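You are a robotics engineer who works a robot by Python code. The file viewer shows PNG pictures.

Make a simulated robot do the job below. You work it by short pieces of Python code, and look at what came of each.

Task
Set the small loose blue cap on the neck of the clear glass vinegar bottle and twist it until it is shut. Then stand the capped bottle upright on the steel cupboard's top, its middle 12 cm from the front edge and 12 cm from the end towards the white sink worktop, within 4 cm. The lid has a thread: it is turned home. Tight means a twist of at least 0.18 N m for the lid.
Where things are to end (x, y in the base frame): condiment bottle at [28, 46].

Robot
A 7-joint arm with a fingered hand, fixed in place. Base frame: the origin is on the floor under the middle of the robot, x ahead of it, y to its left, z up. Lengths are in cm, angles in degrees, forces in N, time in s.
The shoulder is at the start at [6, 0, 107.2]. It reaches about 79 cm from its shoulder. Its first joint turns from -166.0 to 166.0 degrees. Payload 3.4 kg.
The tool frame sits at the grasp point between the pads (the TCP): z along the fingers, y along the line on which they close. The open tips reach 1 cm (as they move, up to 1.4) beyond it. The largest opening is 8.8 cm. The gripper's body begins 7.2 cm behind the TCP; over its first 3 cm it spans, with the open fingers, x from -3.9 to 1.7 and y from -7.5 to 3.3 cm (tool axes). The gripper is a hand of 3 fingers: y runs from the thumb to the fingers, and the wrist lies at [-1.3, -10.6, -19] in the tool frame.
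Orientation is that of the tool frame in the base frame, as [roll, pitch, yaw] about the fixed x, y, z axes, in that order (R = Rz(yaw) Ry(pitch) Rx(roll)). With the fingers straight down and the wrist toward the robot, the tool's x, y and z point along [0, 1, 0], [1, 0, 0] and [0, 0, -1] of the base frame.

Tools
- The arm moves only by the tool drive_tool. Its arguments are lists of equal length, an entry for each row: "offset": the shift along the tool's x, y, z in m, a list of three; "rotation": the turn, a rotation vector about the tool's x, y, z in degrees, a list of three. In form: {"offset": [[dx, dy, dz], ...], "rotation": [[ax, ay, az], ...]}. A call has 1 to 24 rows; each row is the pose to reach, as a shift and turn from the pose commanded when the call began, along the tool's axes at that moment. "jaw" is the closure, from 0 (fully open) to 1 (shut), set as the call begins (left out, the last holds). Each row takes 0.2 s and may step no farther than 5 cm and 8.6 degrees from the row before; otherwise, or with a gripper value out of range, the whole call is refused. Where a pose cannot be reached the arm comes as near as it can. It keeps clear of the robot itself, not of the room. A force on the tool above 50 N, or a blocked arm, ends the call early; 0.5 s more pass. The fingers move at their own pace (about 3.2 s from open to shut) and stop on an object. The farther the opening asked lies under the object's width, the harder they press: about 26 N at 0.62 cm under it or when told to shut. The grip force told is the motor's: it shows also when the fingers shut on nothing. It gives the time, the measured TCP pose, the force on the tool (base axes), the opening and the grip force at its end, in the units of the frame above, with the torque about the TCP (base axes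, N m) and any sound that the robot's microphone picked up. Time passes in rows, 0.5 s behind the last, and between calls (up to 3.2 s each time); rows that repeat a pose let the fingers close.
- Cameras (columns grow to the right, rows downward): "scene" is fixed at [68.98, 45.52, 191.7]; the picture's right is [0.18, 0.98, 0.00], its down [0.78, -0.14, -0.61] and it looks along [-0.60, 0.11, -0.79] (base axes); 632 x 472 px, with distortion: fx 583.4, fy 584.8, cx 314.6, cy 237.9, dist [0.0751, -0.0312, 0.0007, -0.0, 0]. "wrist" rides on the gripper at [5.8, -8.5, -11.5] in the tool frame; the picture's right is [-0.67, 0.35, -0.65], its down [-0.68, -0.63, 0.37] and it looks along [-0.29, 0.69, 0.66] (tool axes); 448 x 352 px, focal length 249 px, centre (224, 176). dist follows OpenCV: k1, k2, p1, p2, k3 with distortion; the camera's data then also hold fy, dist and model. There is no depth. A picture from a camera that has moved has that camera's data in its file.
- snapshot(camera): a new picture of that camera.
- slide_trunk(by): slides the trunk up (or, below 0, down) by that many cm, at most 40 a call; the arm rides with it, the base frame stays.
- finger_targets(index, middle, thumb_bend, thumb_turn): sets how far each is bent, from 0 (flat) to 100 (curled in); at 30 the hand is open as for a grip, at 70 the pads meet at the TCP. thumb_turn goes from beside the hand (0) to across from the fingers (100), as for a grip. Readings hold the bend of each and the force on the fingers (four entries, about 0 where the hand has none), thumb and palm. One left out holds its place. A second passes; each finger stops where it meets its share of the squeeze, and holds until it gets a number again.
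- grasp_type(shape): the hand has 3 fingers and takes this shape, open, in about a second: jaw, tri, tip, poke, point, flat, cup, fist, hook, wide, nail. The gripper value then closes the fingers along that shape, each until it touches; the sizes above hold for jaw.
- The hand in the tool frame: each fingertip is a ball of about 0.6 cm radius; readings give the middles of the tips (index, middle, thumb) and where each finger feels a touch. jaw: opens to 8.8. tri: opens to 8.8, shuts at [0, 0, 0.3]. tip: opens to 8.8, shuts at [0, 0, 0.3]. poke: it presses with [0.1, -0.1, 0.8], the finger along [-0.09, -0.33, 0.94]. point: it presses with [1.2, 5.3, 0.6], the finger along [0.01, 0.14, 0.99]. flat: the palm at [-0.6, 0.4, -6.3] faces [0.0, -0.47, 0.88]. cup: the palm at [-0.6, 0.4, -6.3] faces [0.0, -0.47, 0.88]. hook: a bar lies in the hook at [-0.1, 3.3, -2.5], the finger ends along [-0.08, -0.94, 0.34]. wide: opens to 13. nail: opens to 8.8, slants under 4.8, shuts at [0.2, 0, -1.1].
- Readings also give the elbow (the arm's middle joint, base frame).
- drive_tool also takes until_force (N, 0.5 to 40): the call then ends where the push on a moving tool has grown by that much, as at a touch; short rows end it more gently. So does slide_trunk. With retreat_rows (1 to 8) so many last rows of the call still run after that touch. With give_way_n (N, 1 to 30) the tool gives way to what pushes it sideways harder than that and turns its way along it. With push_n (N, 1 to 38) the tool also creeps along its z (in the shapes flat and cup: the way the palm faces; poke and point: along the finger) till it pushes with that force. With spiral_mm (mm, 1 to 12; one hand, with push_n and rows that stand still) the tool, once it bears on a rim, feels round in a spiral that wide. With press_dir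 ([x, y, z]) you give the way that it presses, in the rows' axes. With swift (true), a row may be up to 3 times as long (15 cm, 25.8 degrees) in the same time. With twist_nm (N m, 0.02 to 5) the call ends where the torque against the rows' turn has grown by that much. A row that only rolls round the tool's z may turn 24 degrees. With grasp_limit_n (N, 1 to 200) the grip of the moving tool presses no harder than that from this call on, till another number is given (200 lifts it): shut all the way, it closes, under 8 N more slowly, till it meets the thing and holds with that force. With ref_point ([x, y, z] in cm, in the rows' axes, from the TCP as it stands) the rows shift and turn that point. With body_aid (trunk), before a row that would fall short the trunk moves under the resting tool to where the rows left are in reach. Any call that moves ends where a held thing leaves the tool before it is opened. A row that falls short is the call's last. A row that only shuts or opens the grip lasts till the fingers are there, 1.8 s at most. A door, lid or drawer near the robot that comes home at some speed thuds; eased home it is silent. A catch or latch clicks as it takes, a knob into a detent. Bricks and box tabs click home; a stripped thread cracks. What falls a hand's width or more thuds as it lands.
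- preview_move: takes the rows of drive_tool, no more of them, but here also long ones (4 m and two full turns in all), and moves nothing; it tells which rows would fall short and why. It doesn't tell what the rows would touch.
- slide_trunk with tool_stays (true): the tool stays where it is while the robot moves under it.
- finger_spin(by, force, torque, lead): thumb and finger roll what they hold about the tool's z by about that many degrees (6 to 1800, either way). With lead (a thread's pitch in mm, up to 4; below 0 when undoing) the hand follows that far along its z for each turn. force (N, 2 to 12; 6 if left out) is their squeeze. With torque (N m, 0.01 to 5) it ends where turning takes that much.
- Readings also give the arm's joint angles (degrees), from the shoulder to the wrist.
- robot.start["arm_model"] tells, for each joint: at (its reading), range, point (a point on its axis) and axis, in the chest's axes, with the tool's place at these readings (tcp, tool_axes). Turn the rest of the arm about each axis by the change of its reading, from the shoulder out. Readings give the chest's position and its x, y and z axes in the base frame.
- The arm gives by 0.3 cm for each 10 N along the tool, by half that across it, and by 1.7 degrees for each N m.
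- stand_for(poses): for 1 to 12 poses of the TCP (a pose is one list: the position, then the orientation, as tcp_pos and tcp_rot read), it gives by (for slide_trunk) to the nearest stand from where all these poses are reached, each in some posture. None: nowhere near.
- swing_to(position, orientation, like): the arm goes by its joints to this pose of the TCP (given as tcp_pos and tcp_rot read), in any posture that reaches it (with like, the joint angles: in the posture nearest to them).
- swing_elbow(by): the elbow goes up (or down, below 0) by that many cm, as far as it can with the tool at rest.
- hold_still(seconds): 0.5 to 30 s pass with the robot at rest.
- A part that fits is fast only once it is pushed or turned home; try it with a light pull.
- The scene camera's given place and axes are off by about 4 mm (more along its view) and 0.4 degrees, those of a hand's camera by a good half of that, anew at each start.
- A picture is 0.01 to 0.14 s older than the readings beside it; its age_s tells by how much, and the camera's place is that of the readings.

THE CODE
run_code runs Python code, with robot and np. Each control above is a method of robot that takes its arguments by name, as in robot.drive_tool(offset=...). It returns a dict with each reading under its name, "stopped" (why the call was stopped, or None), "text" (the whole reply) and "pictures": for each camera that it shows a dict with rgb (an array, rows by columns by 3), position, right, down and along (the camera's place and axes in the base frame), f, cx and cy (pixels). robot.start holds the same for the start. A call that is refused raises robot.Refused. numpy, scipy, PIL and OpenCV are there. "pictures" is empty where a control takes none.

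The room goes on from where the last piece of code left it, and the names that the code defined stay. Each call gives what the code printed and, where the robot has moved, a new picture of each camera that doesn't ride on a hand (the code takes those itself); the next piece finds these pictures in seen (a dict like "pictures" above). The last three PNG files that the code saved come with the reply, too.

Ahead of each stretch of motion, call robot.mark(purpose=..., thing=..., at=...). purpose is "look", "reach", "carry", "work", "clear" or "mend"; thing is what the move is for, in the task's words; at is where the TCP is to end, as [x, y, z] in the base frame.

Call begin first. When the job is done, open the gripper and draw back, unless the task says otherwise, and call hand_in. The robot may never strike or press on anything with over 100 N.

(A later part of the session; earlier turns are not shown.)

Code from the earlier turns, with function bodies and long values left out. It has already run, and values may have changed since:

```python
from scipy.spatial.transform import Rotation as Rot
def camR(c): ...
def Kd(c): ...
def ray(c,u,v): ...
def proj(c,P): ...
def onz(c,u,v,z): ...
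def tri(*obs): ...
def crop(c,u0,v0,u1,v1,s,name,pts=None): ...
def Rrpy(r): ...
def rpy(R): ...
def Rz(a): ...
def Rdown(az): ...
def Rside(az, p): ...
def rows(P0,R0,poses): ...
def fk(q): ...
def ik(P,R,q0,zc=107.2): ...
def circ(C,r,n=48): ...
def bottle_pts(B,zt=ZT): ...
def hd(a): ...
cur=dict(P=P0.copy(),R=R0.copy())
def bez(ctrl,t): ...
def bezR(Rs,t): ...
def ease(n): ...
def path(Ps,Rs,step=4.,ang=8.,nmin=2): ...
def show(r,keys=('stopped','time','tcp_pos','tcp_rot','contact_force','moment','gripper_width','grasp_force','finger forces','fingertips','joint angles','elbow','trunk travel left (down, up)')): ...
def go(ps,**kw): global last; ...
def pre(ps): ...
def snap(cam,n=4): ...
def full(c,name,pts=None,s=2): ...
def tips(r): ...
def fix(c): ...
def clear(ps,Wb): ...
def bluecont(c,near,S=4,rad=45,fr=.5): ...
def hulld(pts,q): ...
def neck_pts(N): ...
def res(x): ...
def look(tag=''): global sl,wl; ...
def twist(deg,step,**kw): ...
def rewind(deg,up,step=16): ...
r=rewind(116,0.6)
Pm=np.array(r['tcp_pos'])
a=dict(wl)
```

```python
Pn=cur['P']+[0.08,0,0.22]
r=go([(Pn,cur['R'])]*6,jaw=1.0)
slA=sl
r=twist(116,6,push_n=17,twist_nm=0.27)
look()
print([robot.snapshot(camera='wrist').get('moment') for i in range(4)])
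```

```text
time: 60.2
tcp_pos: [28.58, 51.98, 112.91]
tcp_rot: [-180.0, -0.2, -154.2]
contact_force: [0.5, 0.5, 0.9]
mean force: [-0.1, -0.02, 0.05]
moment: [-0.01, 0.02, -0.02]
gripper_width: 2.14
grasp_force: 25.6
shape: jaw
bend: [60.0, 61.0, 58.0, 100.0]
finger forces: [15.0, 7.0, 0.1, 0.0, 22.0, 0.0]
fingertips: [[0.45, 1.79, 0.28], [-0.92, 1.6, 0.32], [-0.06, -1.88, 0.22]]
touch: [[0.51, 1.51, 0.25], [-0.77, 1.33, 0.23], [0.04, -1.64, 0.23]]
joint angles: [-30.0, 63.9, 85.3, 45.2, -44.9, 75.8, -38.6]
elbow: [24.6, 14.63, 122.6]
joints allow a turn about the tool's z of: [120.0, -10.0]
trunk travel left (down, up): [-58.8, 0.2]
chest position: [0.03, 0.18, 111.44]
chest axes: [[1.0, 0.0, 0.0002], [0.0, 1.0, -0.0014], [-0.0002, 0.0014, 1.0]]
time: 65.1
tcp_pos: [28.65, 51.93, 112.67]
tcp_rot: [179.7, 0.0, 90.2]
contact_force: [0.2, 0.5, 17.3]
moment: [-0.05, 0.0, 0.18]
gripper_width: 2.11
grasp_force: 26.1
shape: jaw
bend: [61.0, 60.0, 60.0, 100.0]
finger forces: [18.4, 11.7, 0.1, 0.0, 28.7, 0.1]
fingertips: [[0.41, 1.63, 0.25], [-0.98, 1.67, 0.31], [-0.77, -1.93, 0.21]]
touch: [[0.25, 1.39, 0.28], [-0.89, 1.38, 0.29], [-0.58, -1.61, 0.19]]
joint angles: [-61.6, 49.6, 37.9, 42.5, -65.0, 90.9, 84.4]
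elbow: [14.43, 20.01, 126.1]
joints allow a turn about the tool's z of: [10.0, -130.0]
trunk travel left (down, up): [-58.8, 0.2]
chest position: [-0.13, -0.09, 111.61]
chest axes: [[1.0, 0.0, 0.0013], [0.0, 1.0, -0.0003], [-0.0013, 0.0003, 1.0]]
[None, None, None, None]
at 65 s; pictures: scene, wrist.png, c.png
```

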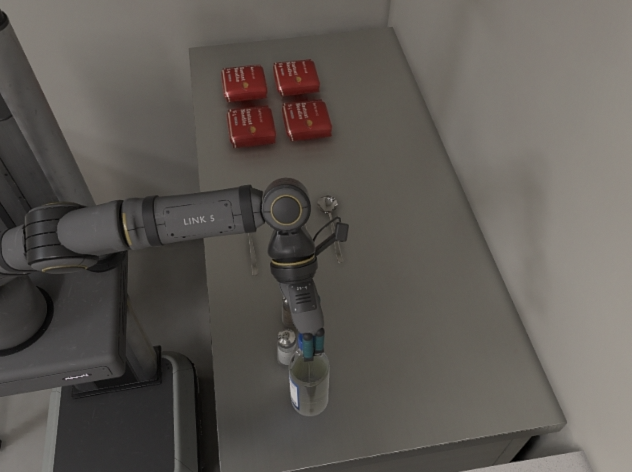

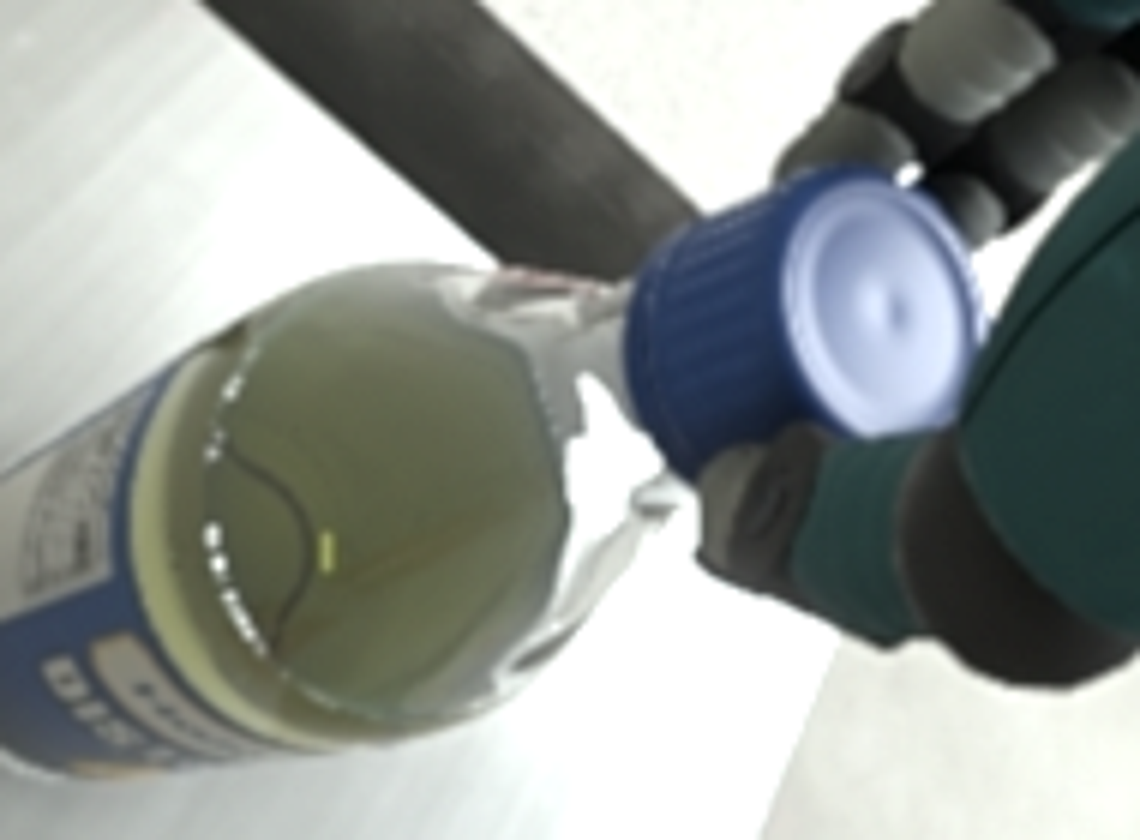

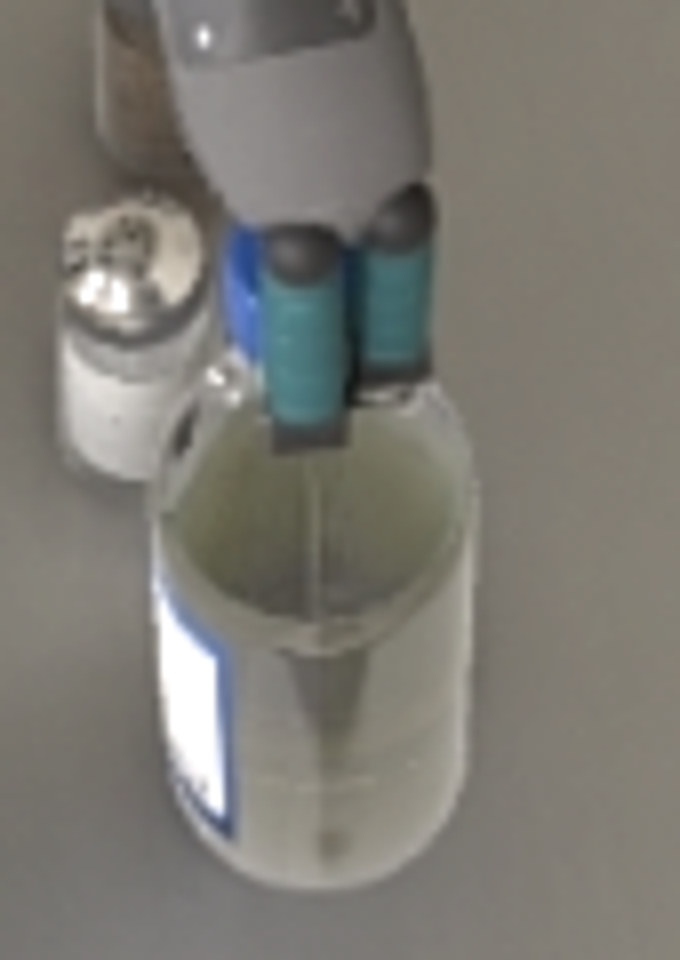

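```python
for a in (8,10,12): print(a,robot.preview_move(offset=[[0,0,0.003]],rotation=[[0,0,a]])['text'].split('\n')[0][:150])
slB=sl
P,R=cur['P'],cur['R']
r=go([(P,R@Rz(a)) for a in (0.3,0.8,1.6,3,4.5,6,7.5,9,10)],push_n=28,twist_nm=0.14)
look()
```

```text
8 every row is in reach
10 every row is in reach
12 every row is in reach
time: 67.4
tcp_pos: [28.62, 51.74, 112.6]
tcp_rot: [179.6, -0.5, 80.3]
contact_force: [2.2, 1.0, 27.8]
moment: [-0.1, 0.02, 0.13]
gripper_width: 2.1
grasp_force: 26.1
shape: jaw
bend: [62.0, 61.0, 60.0, 100.0]
finger forces: [20.8, 11.6, 0.0, 0.1, 29.3, 0.0]
fingertips: [[0.44, 1.62, 0.11], [-0.98, 1.67, 0.31], [-0.76, -1.84, 0.17]]
touch: [[0.26, 1.29, 0.23], [-0.84, 1.39, 0.29], [-0.72, -1.57, 0.1]]
joint angles: [-67.9, 56.7, 34.3, 28.1, -66.3, 98.9, 87.3]
elbow: [13.07, 22.18, 123.47]
joints allow a turn about the tool's z of: [0.0, -140.0]
trunk travel left (down, up): [-58.8, 0.2]
chest position: [-0.21, 0.2, 111.52]
chest axes: [[1.0, 0.0, 0.0015], [0.0, 1.0, 0.0004], [-0.0015, -0.0004, 1.0]]
at 67 s; pictures: scene, wrist.png, c.png
```

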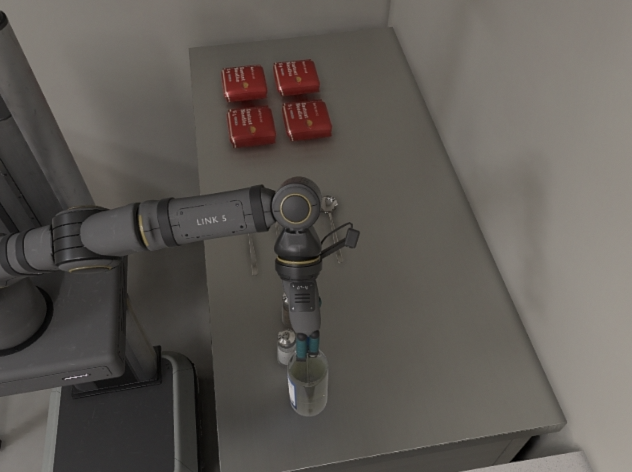

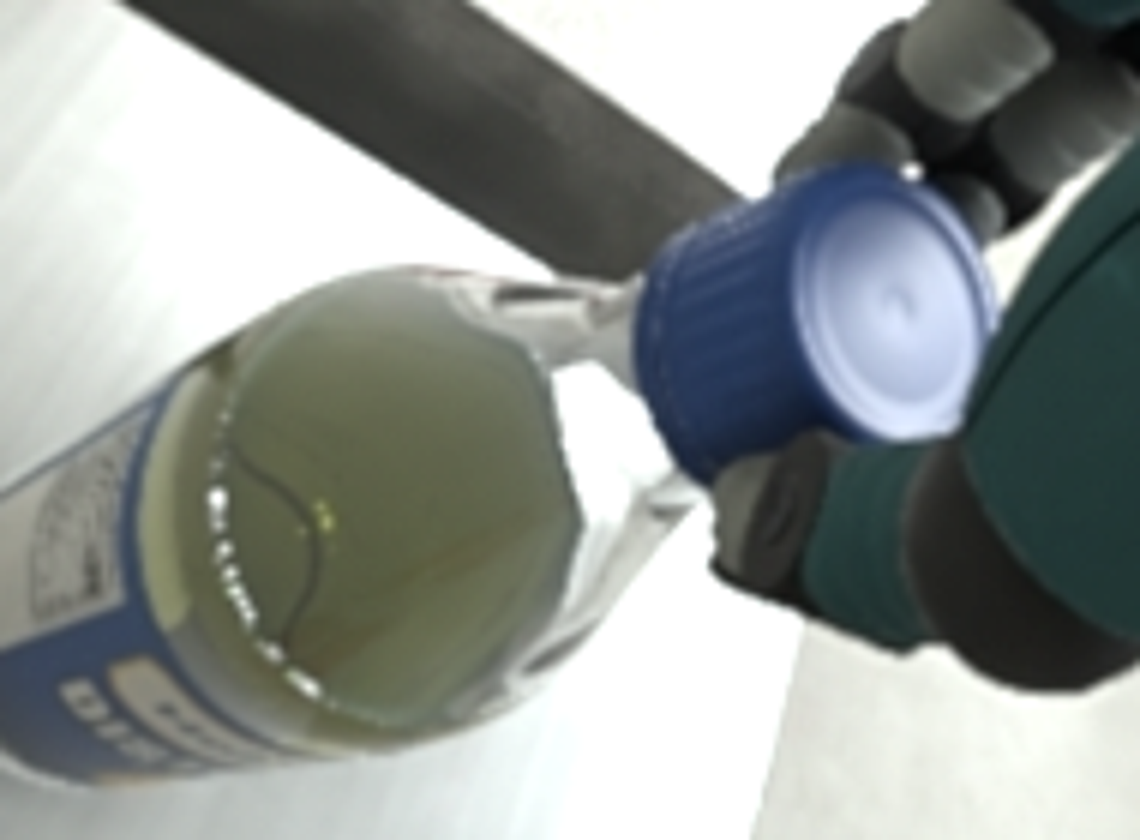

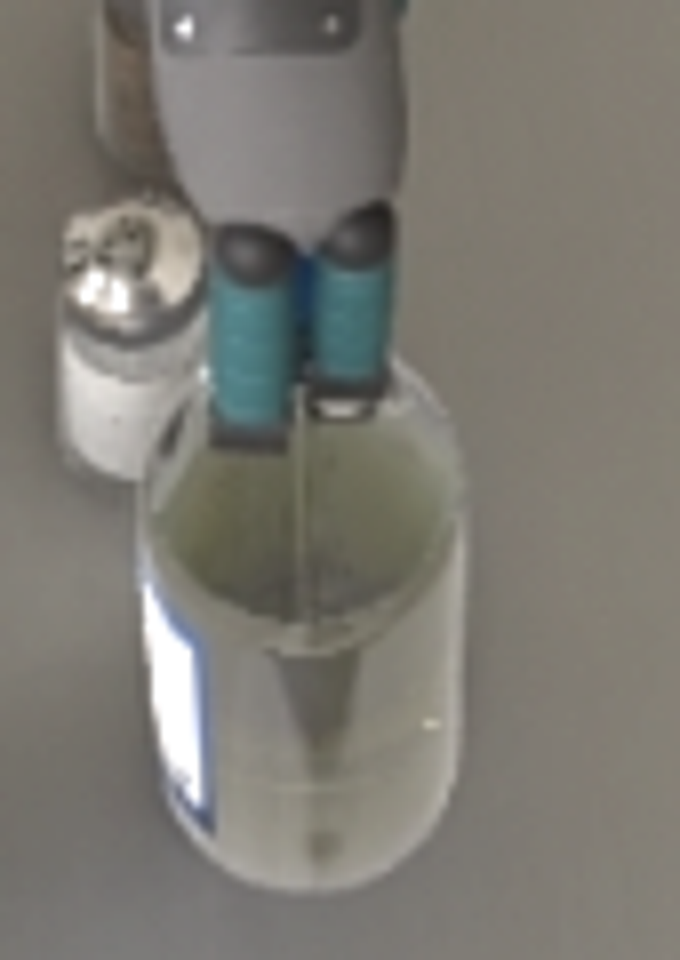

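```python
for i in range(5):
    r=robot.hold_still(seconds=0.5);print(r['time'],r['moment'],r.get('mean force'),r['contact_force'],r['tcp_pos'],r['fingertips'][2],r.get('touch'),r['finger forces'])
print(r['text'])
look()
```

```text
67.9 [-0.09, 0.02, 0.1] [1.43, 1.39, 28.2] [2.3, 1.2, 28.1] [28.61, 51.74, 112.6] [-0.76, -1.84, 0.17] [[0.26, 1.36, 0.17], [-0.78, 1.49, 0.28], [-0.76, -1.6, 0.09]] [20.9, 11.5, 0.1, 0.0, 29.1, 0.0]
68.4 [-0.11, 0.06, 0.12] [1.96, 1.12, 28.83] [2.8, 0.3, 28.7] [28.61, 51.74, 112.6] [-0.76, -1.84, 0.17] [[0.33, 1.37, 0.2], [-0.76, 1.47, 0.33], [-0.75, -1.62, 0.13]] [20.8, 11.7, 0.0, 0.1, 29.0, 0.1]
68.9 [-0.13, 0.03, 0.09] [2.06, 1.53, 28.23] [1.6, 1.5, 27.8] [28.61, 51.74, 112.6] [-0.76, -1.84, 0.17] [[0.24, 1.28, 0.31], [-0.74, 1.41, 0.31], [-0.73, -1.55, 0.12]] [20.8, 11.7, 0.1, 0.0, 29.1, 0.0]
69.5 [-0.14, 0.01, 0.1] [1.83, 1.69, 28.53] [1.5, 1.1, 28.5] [28.61, 51.74, 112.6] [-0.76, -1.84, 0.17] [[0.26, 1.28, 0.19], [-0.84, 1.39, 0.33], [-0.66, -1.64, 0.13]] [20.8, 11.6, 0.0, 0.1, 29.0, 0.0]
70.0 [-0.11, 0.01, 0.13] [1.91, 1.51, 28.18] [1.5, 1.4, 28.1] [28.61, 51.74, 112.61] [-0.76, -1.84, 0.17] [[0.34, 1.28, 0.2], [-0.86, 1.44, 0.36], [-0.66, -1.57, 0.14]] [20.7, 11.6, 0.1, 0.1, 29.1, 0.1]
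time: 70.0
tcp_pos: [28.61, 51.74, 112.61]
tcp_rot: [179.6, -0.5, 80.3]
contact_force: [1.5, 1.4, 28.1]
mean force: [1.91, 1.51, 28.18]
moment: [-0.11, 0.01, 0.13]
gripper_width: 2.1
grasp_force: 26.3
shape: jaw
bend: [62.0, 61.0, 60.0, 100.0]
finger forces: [20.7, 11.6, 0.1, 0.1, 29.1, 0.1]
fingertips: [[0.44, 1.62, 0.11], [-0.98, 1.67, 0.31], [-0.76, -1.84, 0.17]]
touch: [[0.34, 1.28, 0.2], [-0.86, 1.44, 0.36], [-0.66, -1.57, 0.14]]
joint angles: [-67.9, 56.7, 34.3, 28.2, -66.3, 98.9, 87.4]
elbow: [13.04, 22.32, 123.49]
trunk travel left (down, up): [-58.8, 0.2]
chest position: [-0.21, 0.21, 111.52]
chest axes: [[1.0, 0.0, 0.0015], [0.0, 1.0, 0.0004], [-0.0015, -0.0004, 1.0]]
at 70 s; pictures: scene, wrist.png, c.png
```

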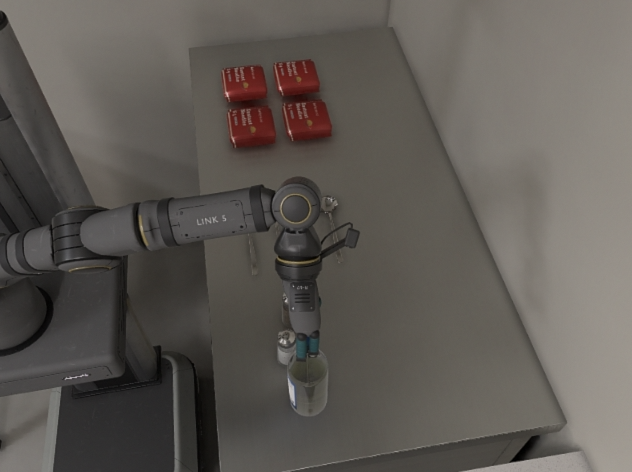

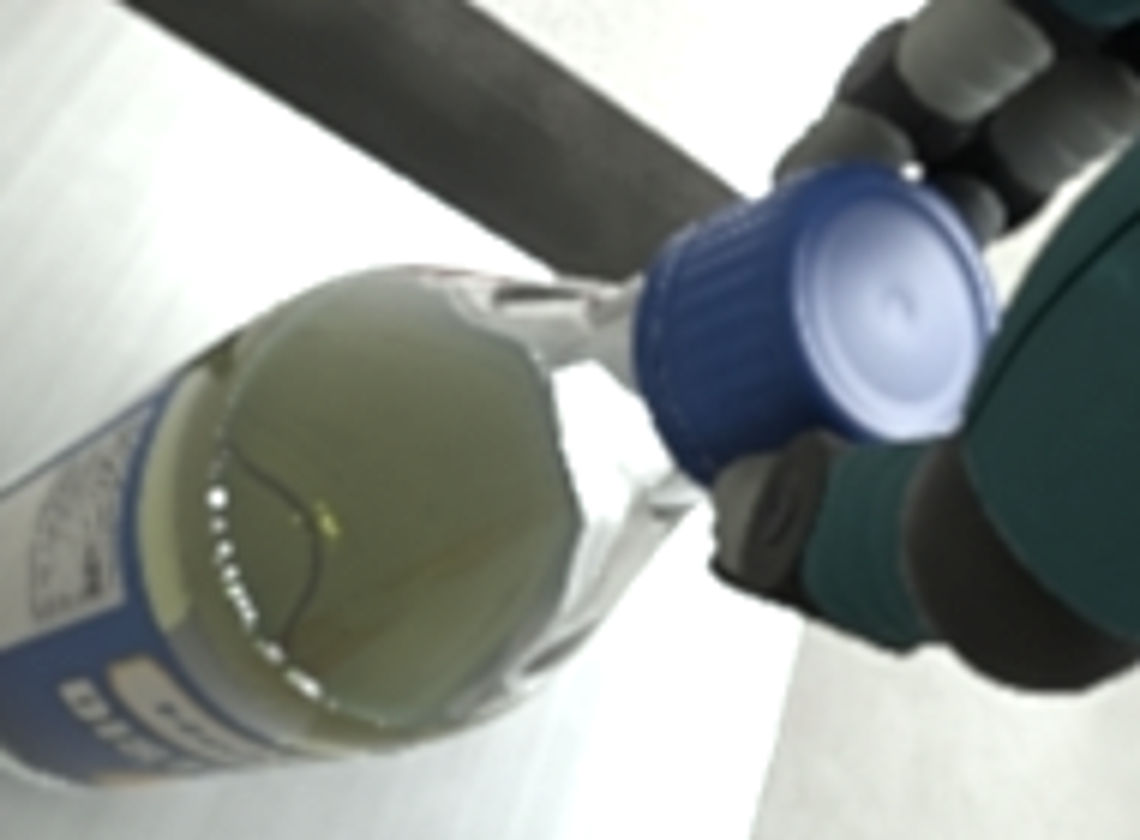

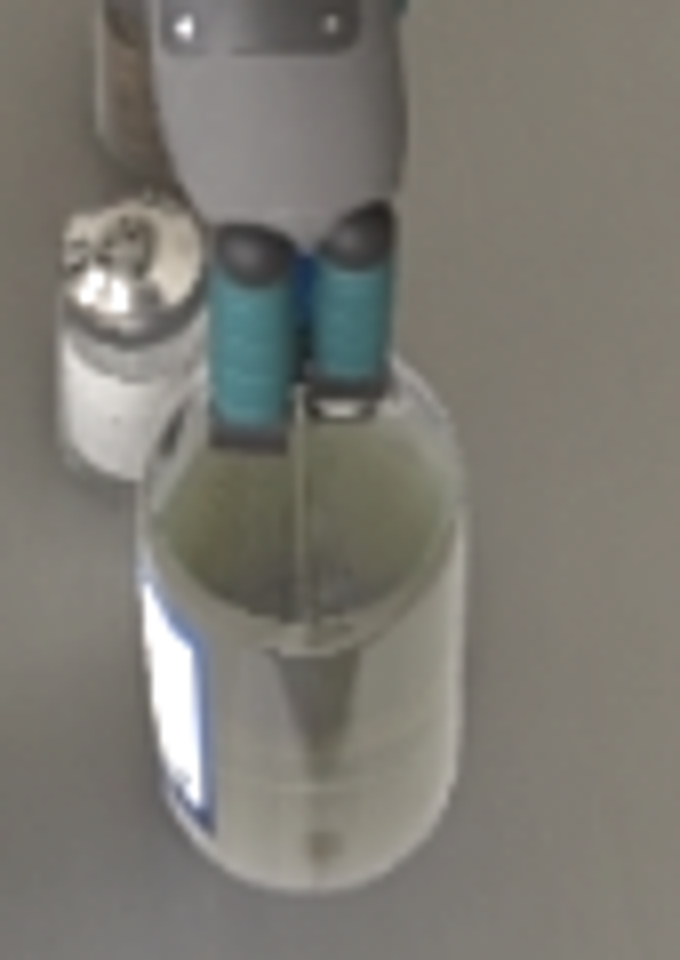

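```python
cur.update(P=np.array(r['tcp_pos']),R=Rrpy(r['tcp_rot']))
P,R=cur['P'],cur['R']
r=go([(P+[0,0,dz],R) for dz in (0.6,1.1,1.4,1.6)],jaw=0.48)
cur.update(P=np.array(r['tcp_pos']),R=Rrpy(r['tcp_rot']))
look()
Cc=np.array([28.5,51.75,113.6])
a=dict(wl);a['rgb']=np.clip(wl['rgb']*1.3,0,255).astype(np.uint8)
def cappts(Cc): return np.vstack([circ(Cc,1.5),circ(Cc-[0,0,1.7],1.5),circ(Cc-[0,0,2.05],1.5)])
crop(a,130,180,260,290,8,'wrist.png',proj(wl,cappts(Cc)))
b=dict(sl);b['rgb']=np.clip(sl['rgb']*1.6,0,255).astype(np.uint8)
crop(b,270,305,355,425,8,'c.png',proj(sl,np.vstack([cappts(Cc),circ([*Cc[:2],103],3.15),circ([*Cc[:2],90.8],3.15)])))
```

```text
time: 72.0
tcp_pos: [28.67, 51.99, 112.69]
tcp_rot: [179.9, 0.1, 79.8]
contact_force: [-0.4, -0.2, 0.3]
moment: [-0.02, 0.02, 0.01]
gripper_width: 4.52
grasp_force: 0.1
shape: jaw
bend: [49.0, 49.0, 50.0, 100.0]
finger forces: [0.0, 0.0, 0.0, 0.1, 0.1, 0.1]
fingertips: [[0.42, 2.84, 0.43], [-0.85, 2.95, 0.38], [0.05, -2.97, 0.26]]
joint angles: [-72.2, 62.1, 32.6, 15.7, -67.5, 102.1, 82.1]
elbow: [11.68, 23.49, 121.06]
joints allow a turn about the tool's z of: [0.0, 0.0]
trunk travel left (down, up): [-58.8, 0.2]
chest position: [0.0, 0.32, 111.49]
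chest axes: [[1.0, 0.0, 0.0006], [0.0, 1.0, -0.0016], [-0.0006, 0.0016, 1.0]]
at 72 s; pictures: scene, wrist.png, c.png
```

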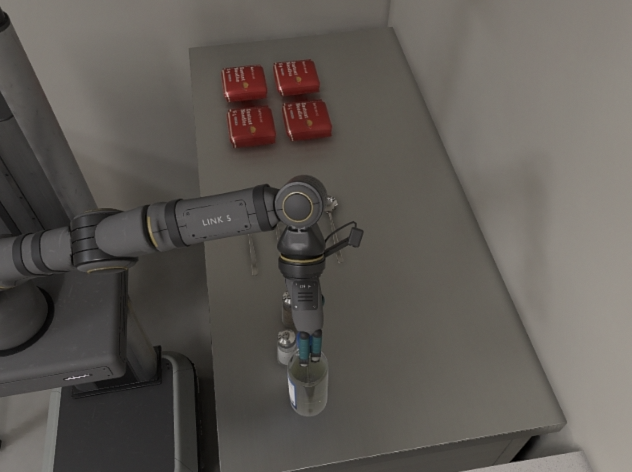

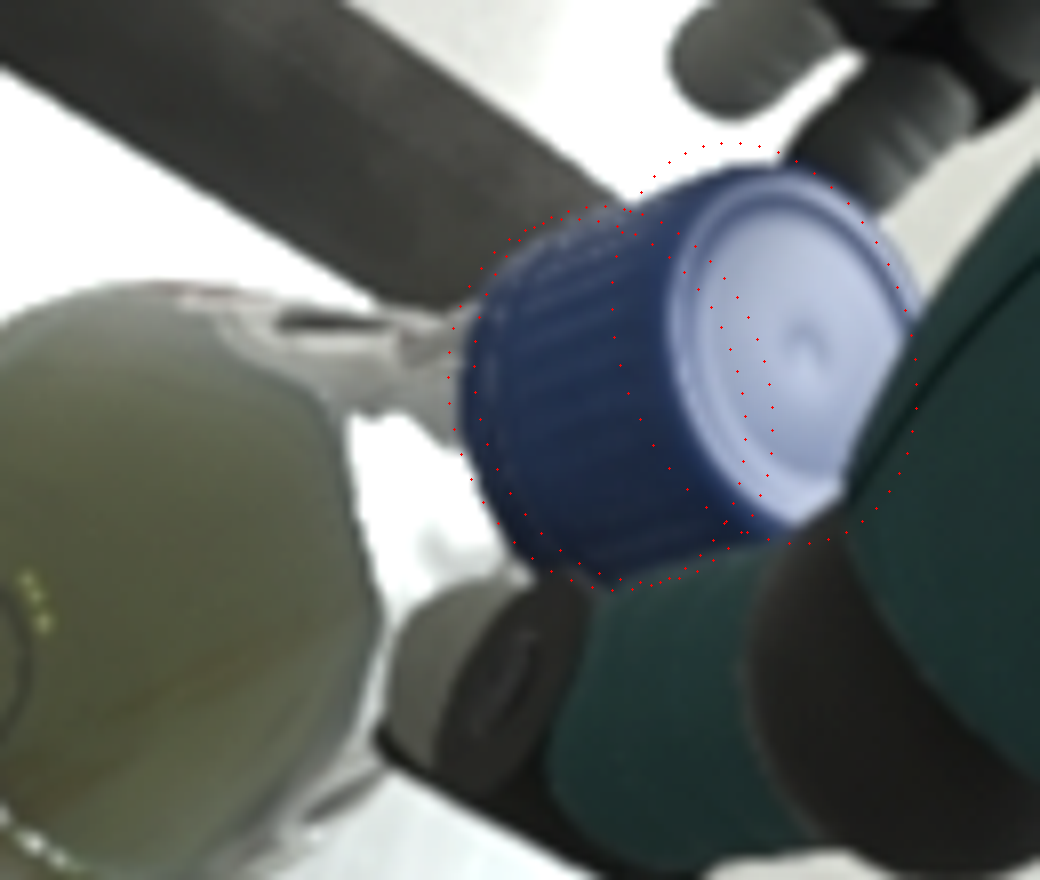

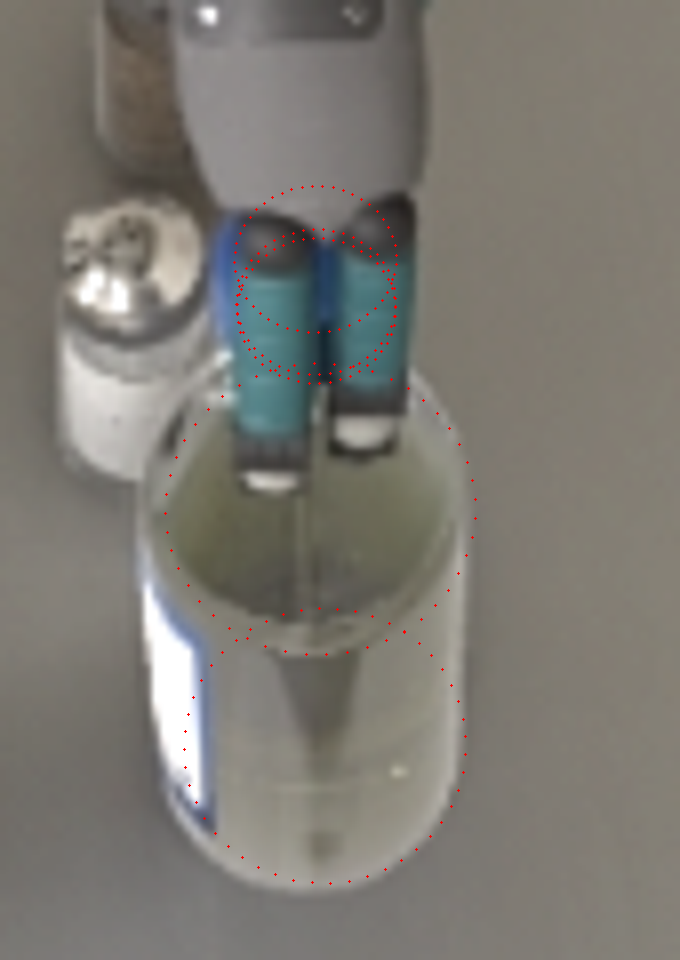

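```python
def Ry(a): return Rot.from_euler('y',a,degrees=True).as_matrix()
ct=np.array([-0.08,-0.05,0.25])
Cc=np.array([28.5,51.5,113.6]);Q=np.r_[Cc[:2],112.95]
def gp(az,be,Q): R=Rdown(az)@Ry(be);return (Q-R@ct,R)
Q0=cur['P']+cur['R']@ct
ps=[gp(-10.2+85.2*t,20*t,Q0+(Q-Q0)*min(1,t*4)) for t in ease(13)]
robot.mark(purpose='work',thing='blue cap',at=ps[-1][0].tolist())
if pre(ps+[gp(20,20,Q-[0,0,1.4]),gp(-30,20,Q-[0,0,1.4])]):
    r=go(ps)
    look()
    a=dict(wl);a['rgb']=np.clip(wl['rgb']*1.3,0,255).astype(np.uint8)
    crop(a,130,180,260,290,8,'wrist.png',proj(wl,cappts(Cc)))
    b=dict(sl);b['rgb']=np.clip(sl['rgb']*1.6,0,255).astype(np.uint8)
    crop(b,275,315,345,375,14,'c.png',proj(sl,np.vstack([cappts(Cc),tips(r)])))
    print(tips(r),cur['P'])
```

```text
15 every row is in reach
time: 75.2
tcp_pos: [28.55, 51.56, 113.32]
tcp_rot: [179.9, -20.1, 165.1]
contact_force: [0.4, 0.3, 0.5]
moment: [0.01, -0.02, 0.0]
gripper_width: 4.52
grasp_force: 0.0
shape: jaw
bend: [49.0, 49.0, 50.0, 100.0]
finger forces: [0.0, 0.0, 0.0, 0.0, 0.0, 0.0]
fingertips: [[0.42, 2.84, 0.43], [-0.85, 2.95, 0.38], [0.05, -2.97, 0.26]]
joint angles: [-16.5, 53.0, 76.3, 67.0, -35.3, 54.6, 7.2]
elbow: [25.53, 9.1, 126.85]
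joints allow a turn about the tool's z of: [70.0, -50.0]
trunk travel left (down, up): [-58.8, 0.2]
chest position: [-0.14, 0.2, 111.59]
chest axes: [[1.0, 0.0, 0.0003], [0.0, 1.0, -0.0012], [-0.0003, 0.0012, 1.0]]
[[ 28.76  54.44 113.07]
 [ 29.96  54.24 112.68]
 [ 27.65  48.73 113.09]] [ 28.52  51.55 113.21]
at 75 s; pictures: scene, wrist.png, c.png
```

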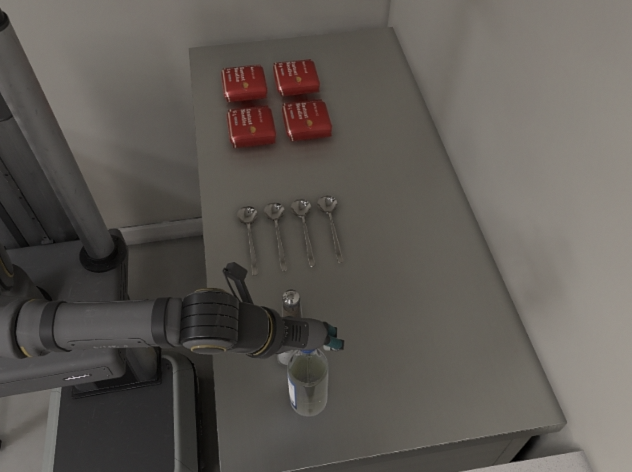

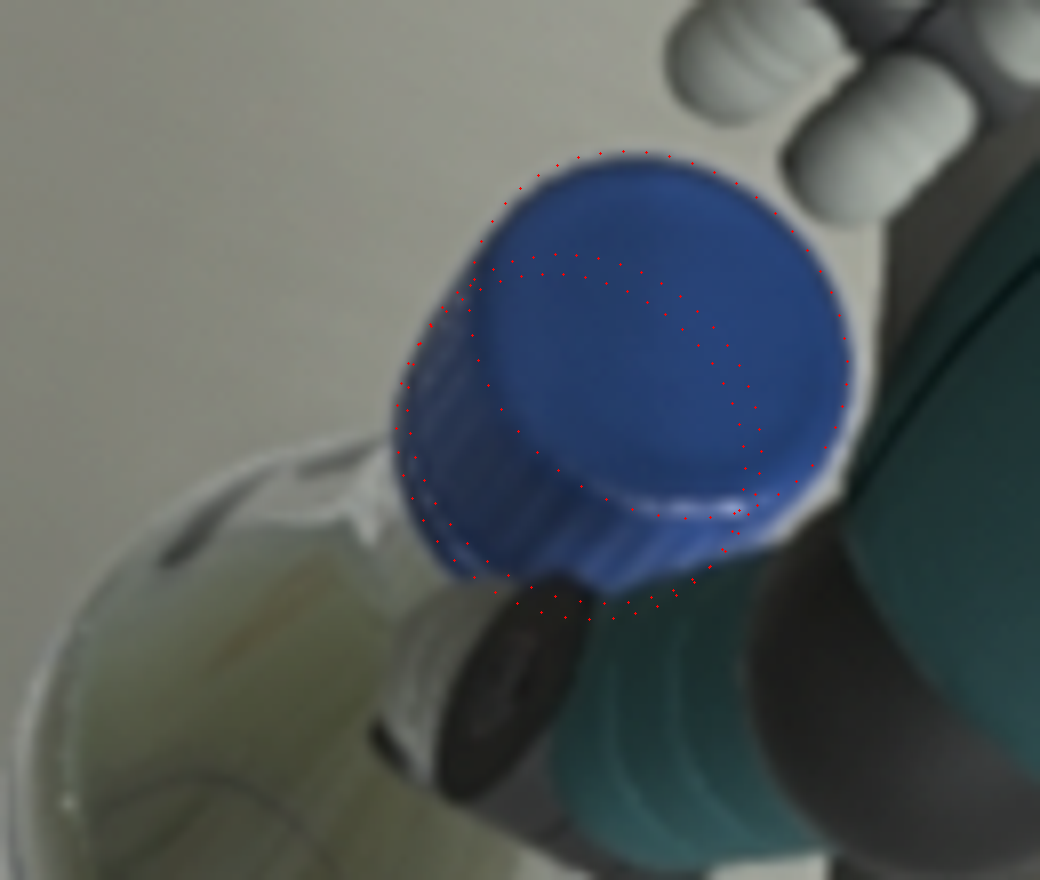

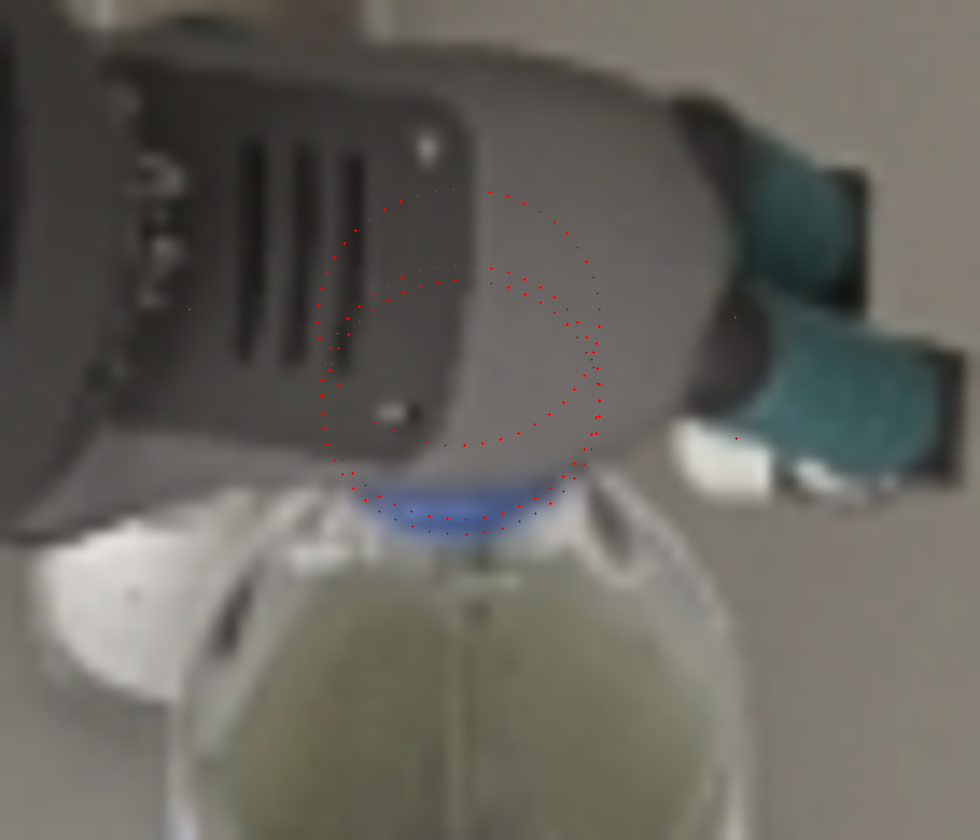

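```python
r=go([(cur['P']-[0,0,.2],cur['R'])]*7,jaw=1.0)
def vtw(angs,shift,push,**kw):
    P,R=cur['P'],cur['R'];Qc=P+R@ct;n=len(angs)
    ps=[(Qc+Rz(-a)@(P-Qc)+np.array(shift)*min(1,(i+1)/3),Rz(-a)@R) for i,a in enumerate(angs)]
    return go(ps,push_n=push,press_dir=(R.T@[0,0,-1]).tolist(),**kw)
look();wA,sA=wl,sl
r=vtw([1,2.5,4.5,7,10,13,16,18],[0.03,0.2,0],28,twist_nm=0.26)
look()
```

```text
time: 77.8
tcp_pos: [28.54, 51.65, 113.1]
tcp_rot: [179.9, -20.0, 165.1]
contact_force: [-0.3, 0.8, 0.3]
mean force: [-0.34, 0.52, 0.24]
moment: [-0.01, -0.01, 0.03]
gripper_width: 2.08
grasp_force: 18.2
shape: jaw
bend: [62.0, 62.0, 55.0, 100.0]
finger forces: [11.5, 6.8, 0.1, 0.1, 16.5, 0.0]
fingertips: [[0.49, 1.46, 0.36], [-1.02, 1.51, 0.24], [0.0, -2.25, 0.24]]
touch: [[0.3, 1.24, 0.31], [-0.9, 1.19, 0.44], [0.0, -1.73, 0.16]]
joint angles: [-16.3, 52.9, 76.3, 67.6, -35.3, 54.2, 7.3]
elbow: [25.53, 9.1, 126.85]
joints allow a turn about the tool's z of: [80.0, -50.0]
trunk travel left (down, up): [-58.8, 0.2]
chest position: [-0.14, 0.22, 111.59]
chest axes: [[1.0, 0.0, 0.0003], [0.0, 1.0, -0.0013], [-0.0003, 0.0013, 1.0]]
time: 80.5
tcp_pos: [28.51, 51.71, 112.67]
tcp_rot: [179.3, -20.4, 148.0]
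contact_force: [-0.4, -1.0, 27.7]
moment: [-0.13, -0.03, 0.19]
gripper_width: 2.12
grasp_force: 26.1
shape: jaw
bend: [64.0, 62.0, 60.0, 100.0]
finger forces: [18.4, 11.8, 0.1, 0.0, 27.7, 0.1]
fingertips: [[0.56, 1.48, 0.26], [-0.89, 1.51, 0.25], [-0.13, -2.15, 0.18]]
touch: [[0.38, 1.08, 0.17], [-0.84, 1.35, 0.34], [-0.27, -1.73, 0.29]]
joint angles: [-15.6, 41.7, 67.9, 78.6, -37.5, 42.2, 30.2]
elbow: [22.81, 8.02, 130.42]
joints allow a turn about the tool's z of: [70.0, -80.0]
trunk travel left (down, up): [-58.8, 0.2]
chest position: [-0.1, 0.01, 111.59]
chest axes: [[1.0, 0.0, 0.0015], [0.0, 1.0, 0.0009], [-0.0015, -0.0009, 1.0]]
at 80 s; pictures: scene, wrist.png, c.png
```

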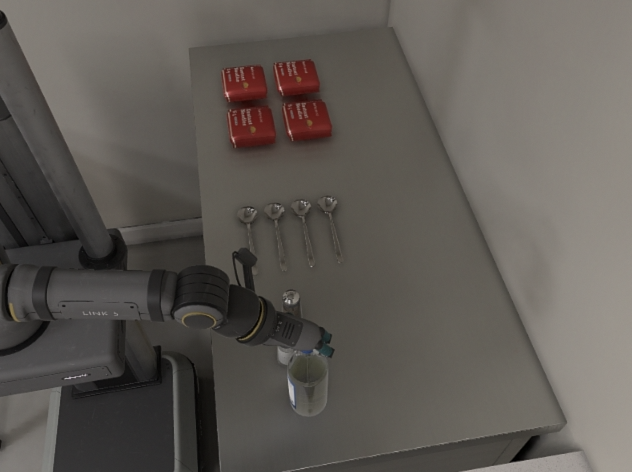

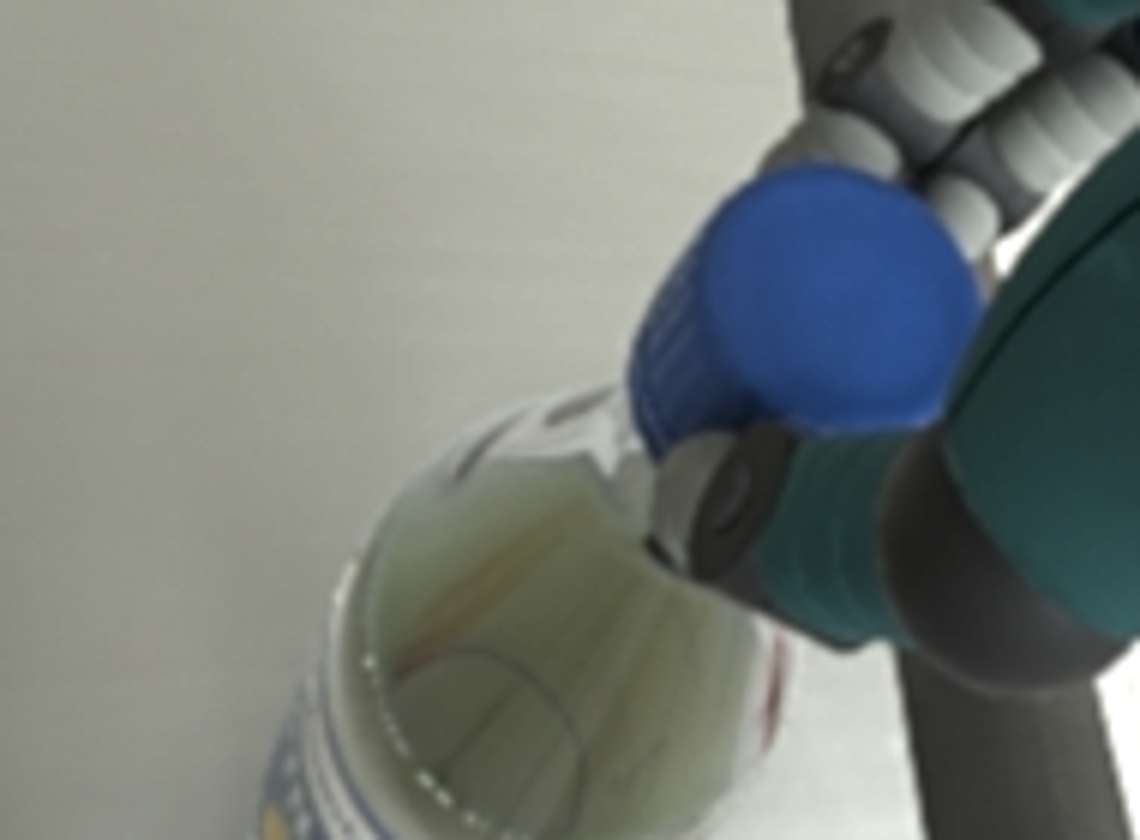

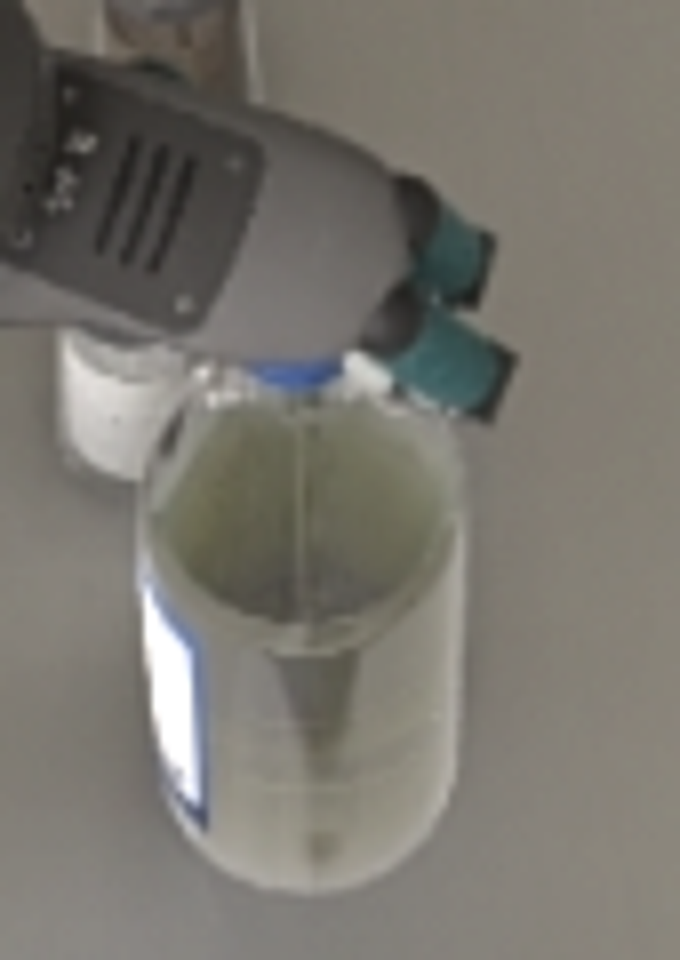

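```python
ct=np.array([-0.13,-0.25,0.25])
r=vtw([0.7,2,4,6.5,9,11.5,14,16,17],[0.0,0.0,0],36,twist_nm=0.11)
for i in range(3):
    h=robot.hold_still(seconds=0.5);print(h['moment'],h.get('mean force'))
look()
```

```text
time: 82.7
tcp_pos: [28.56, 51.63, 112.49]
tcp_rot: [179.1, -20.4, 131.3]
contact_force: [1.9, 0.6, 34.4]
moment: [-0.1, -0.01, 0.25]
gripper_width: 2.16
grasp_force: 26.1
shape: jaw
bend: [65.0, 62.0, 60.0, 100.0]
finger forces: [19.3, 13.2, 0.0, 0.1, 29.4, 0.0]
fingertips: [[0.5, 1.27, 0.2], [-0.85, 1.61, 0.22], [-0.53, -2.1, 0.14]]
touch: [[0.42, 1.05, 0.28], [-0.79, 1.32, 0.31], [-0.45, -1.85, 0.17]]
joint angles: [-23.3, 31.1, 55.4, 84.1, -41.9, 38.2, 55.0]
elbow: [18.75, 8.55, 133.11]
joints allow a turn about the tool's z of: [70.0, -100.0]
trunk travel left (down, up): [-58.8, 0.2]
chest position: [-0.14, -0.03, 111.59]
chest axes: [[1.0, 0.0, 0.0019], [0.0, 1.0, 0.0013], [-0.0019, -0.0013, 1.0]]
[-0.1, 0.0, 0.23] [0.4, 0.89, 34.61]
[-0.1, -0.06, 0.23] [0.64, 0.77, 34.49]
[-0.13, -0.03, 0.24] [0.4, 0.6, 34.53]
at 84 s; pictures: scene, wrist.png, c.png
```

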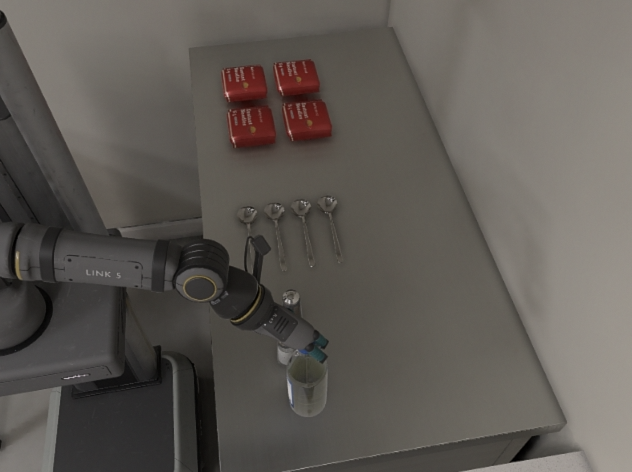

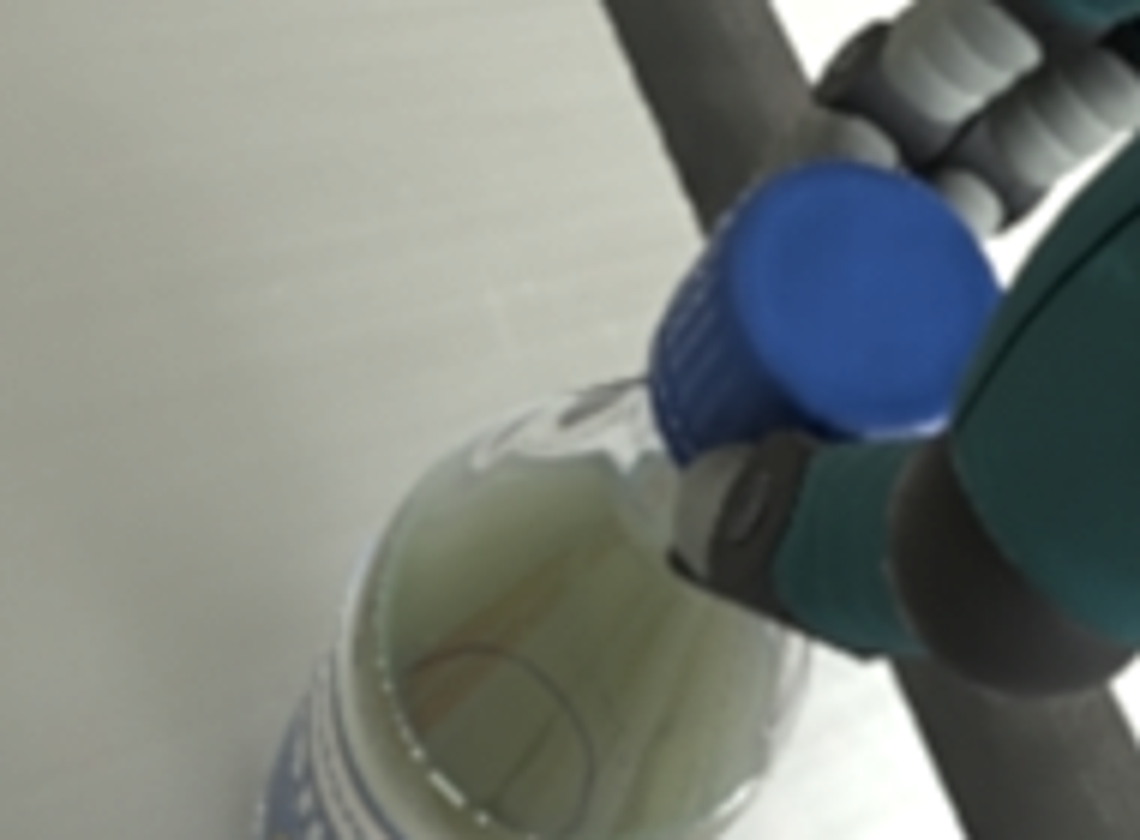

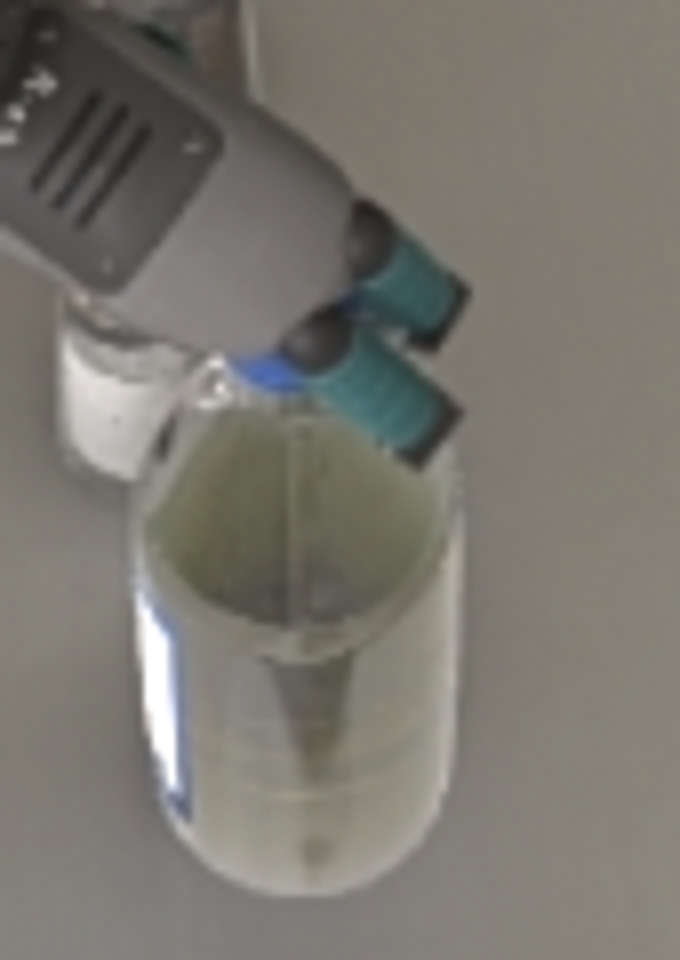

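```python
Pm,Rm=np.array(h['tcp_pos']),Rrpy(h['tcp_rot'])
T=Pm+np.array(h['touch'])@Rm.T;print('touch',T,'tips',tips(h))
for z in (113.3,113.4,113.5,113.6,113.7):
    c_=onz(wl,80+868/6-.5,170+300/6-.5,z);print(z,c_,np.linalg.norm(T[:,:2]-c_[:2],axis=1),np.linalg.norm(tips(h)[:,:2]-c_[:2],axis=1))
c_=onz(wl,80+868/6-.5,170+300/6-.5,113.5)
a=dict(wl);a['rgb']=np.clip(wl['rgb']*2.0,0,255).astype(np.uint8)
crop(a,175,180,265,270,12,'wrist.png',proj(wl,np.vstack([cappts(c_)])))
```

```text
touch [[ 29.09  52.66 112.49]
 [ 30.    52.   111.95]
 [ 27.5   50.19 112.15]] tips [[ 29.17  52.87 112.5 ]
 [ 30.26  52.14 112.02]
 [ 27.27  49.92 112.14]]
113.3 [ 28.82  51.29 113.3 ] [1.4  1.38 1.72] [1.62 1.67 2.07]
113.4 [ 28.75  51.25 113.4 ] [1.45 1.45 1.64] [1.67 1.75 1.99]
113.5 [ 28.68  51.22 113.5 ] [1.5  1.53 1.57] [1.72 1.82 1.92]
113.6 [ 28.62  51.18 113.6 ] [1.56 1.61 1.5 ] [1.77 1.9  1.85]
113.7 [ 28.55  51.15 113.7 ] [1.61 1.68 1.42] [1.83 1.97 1.77]
at 84 s; pictures: wrist.png
```

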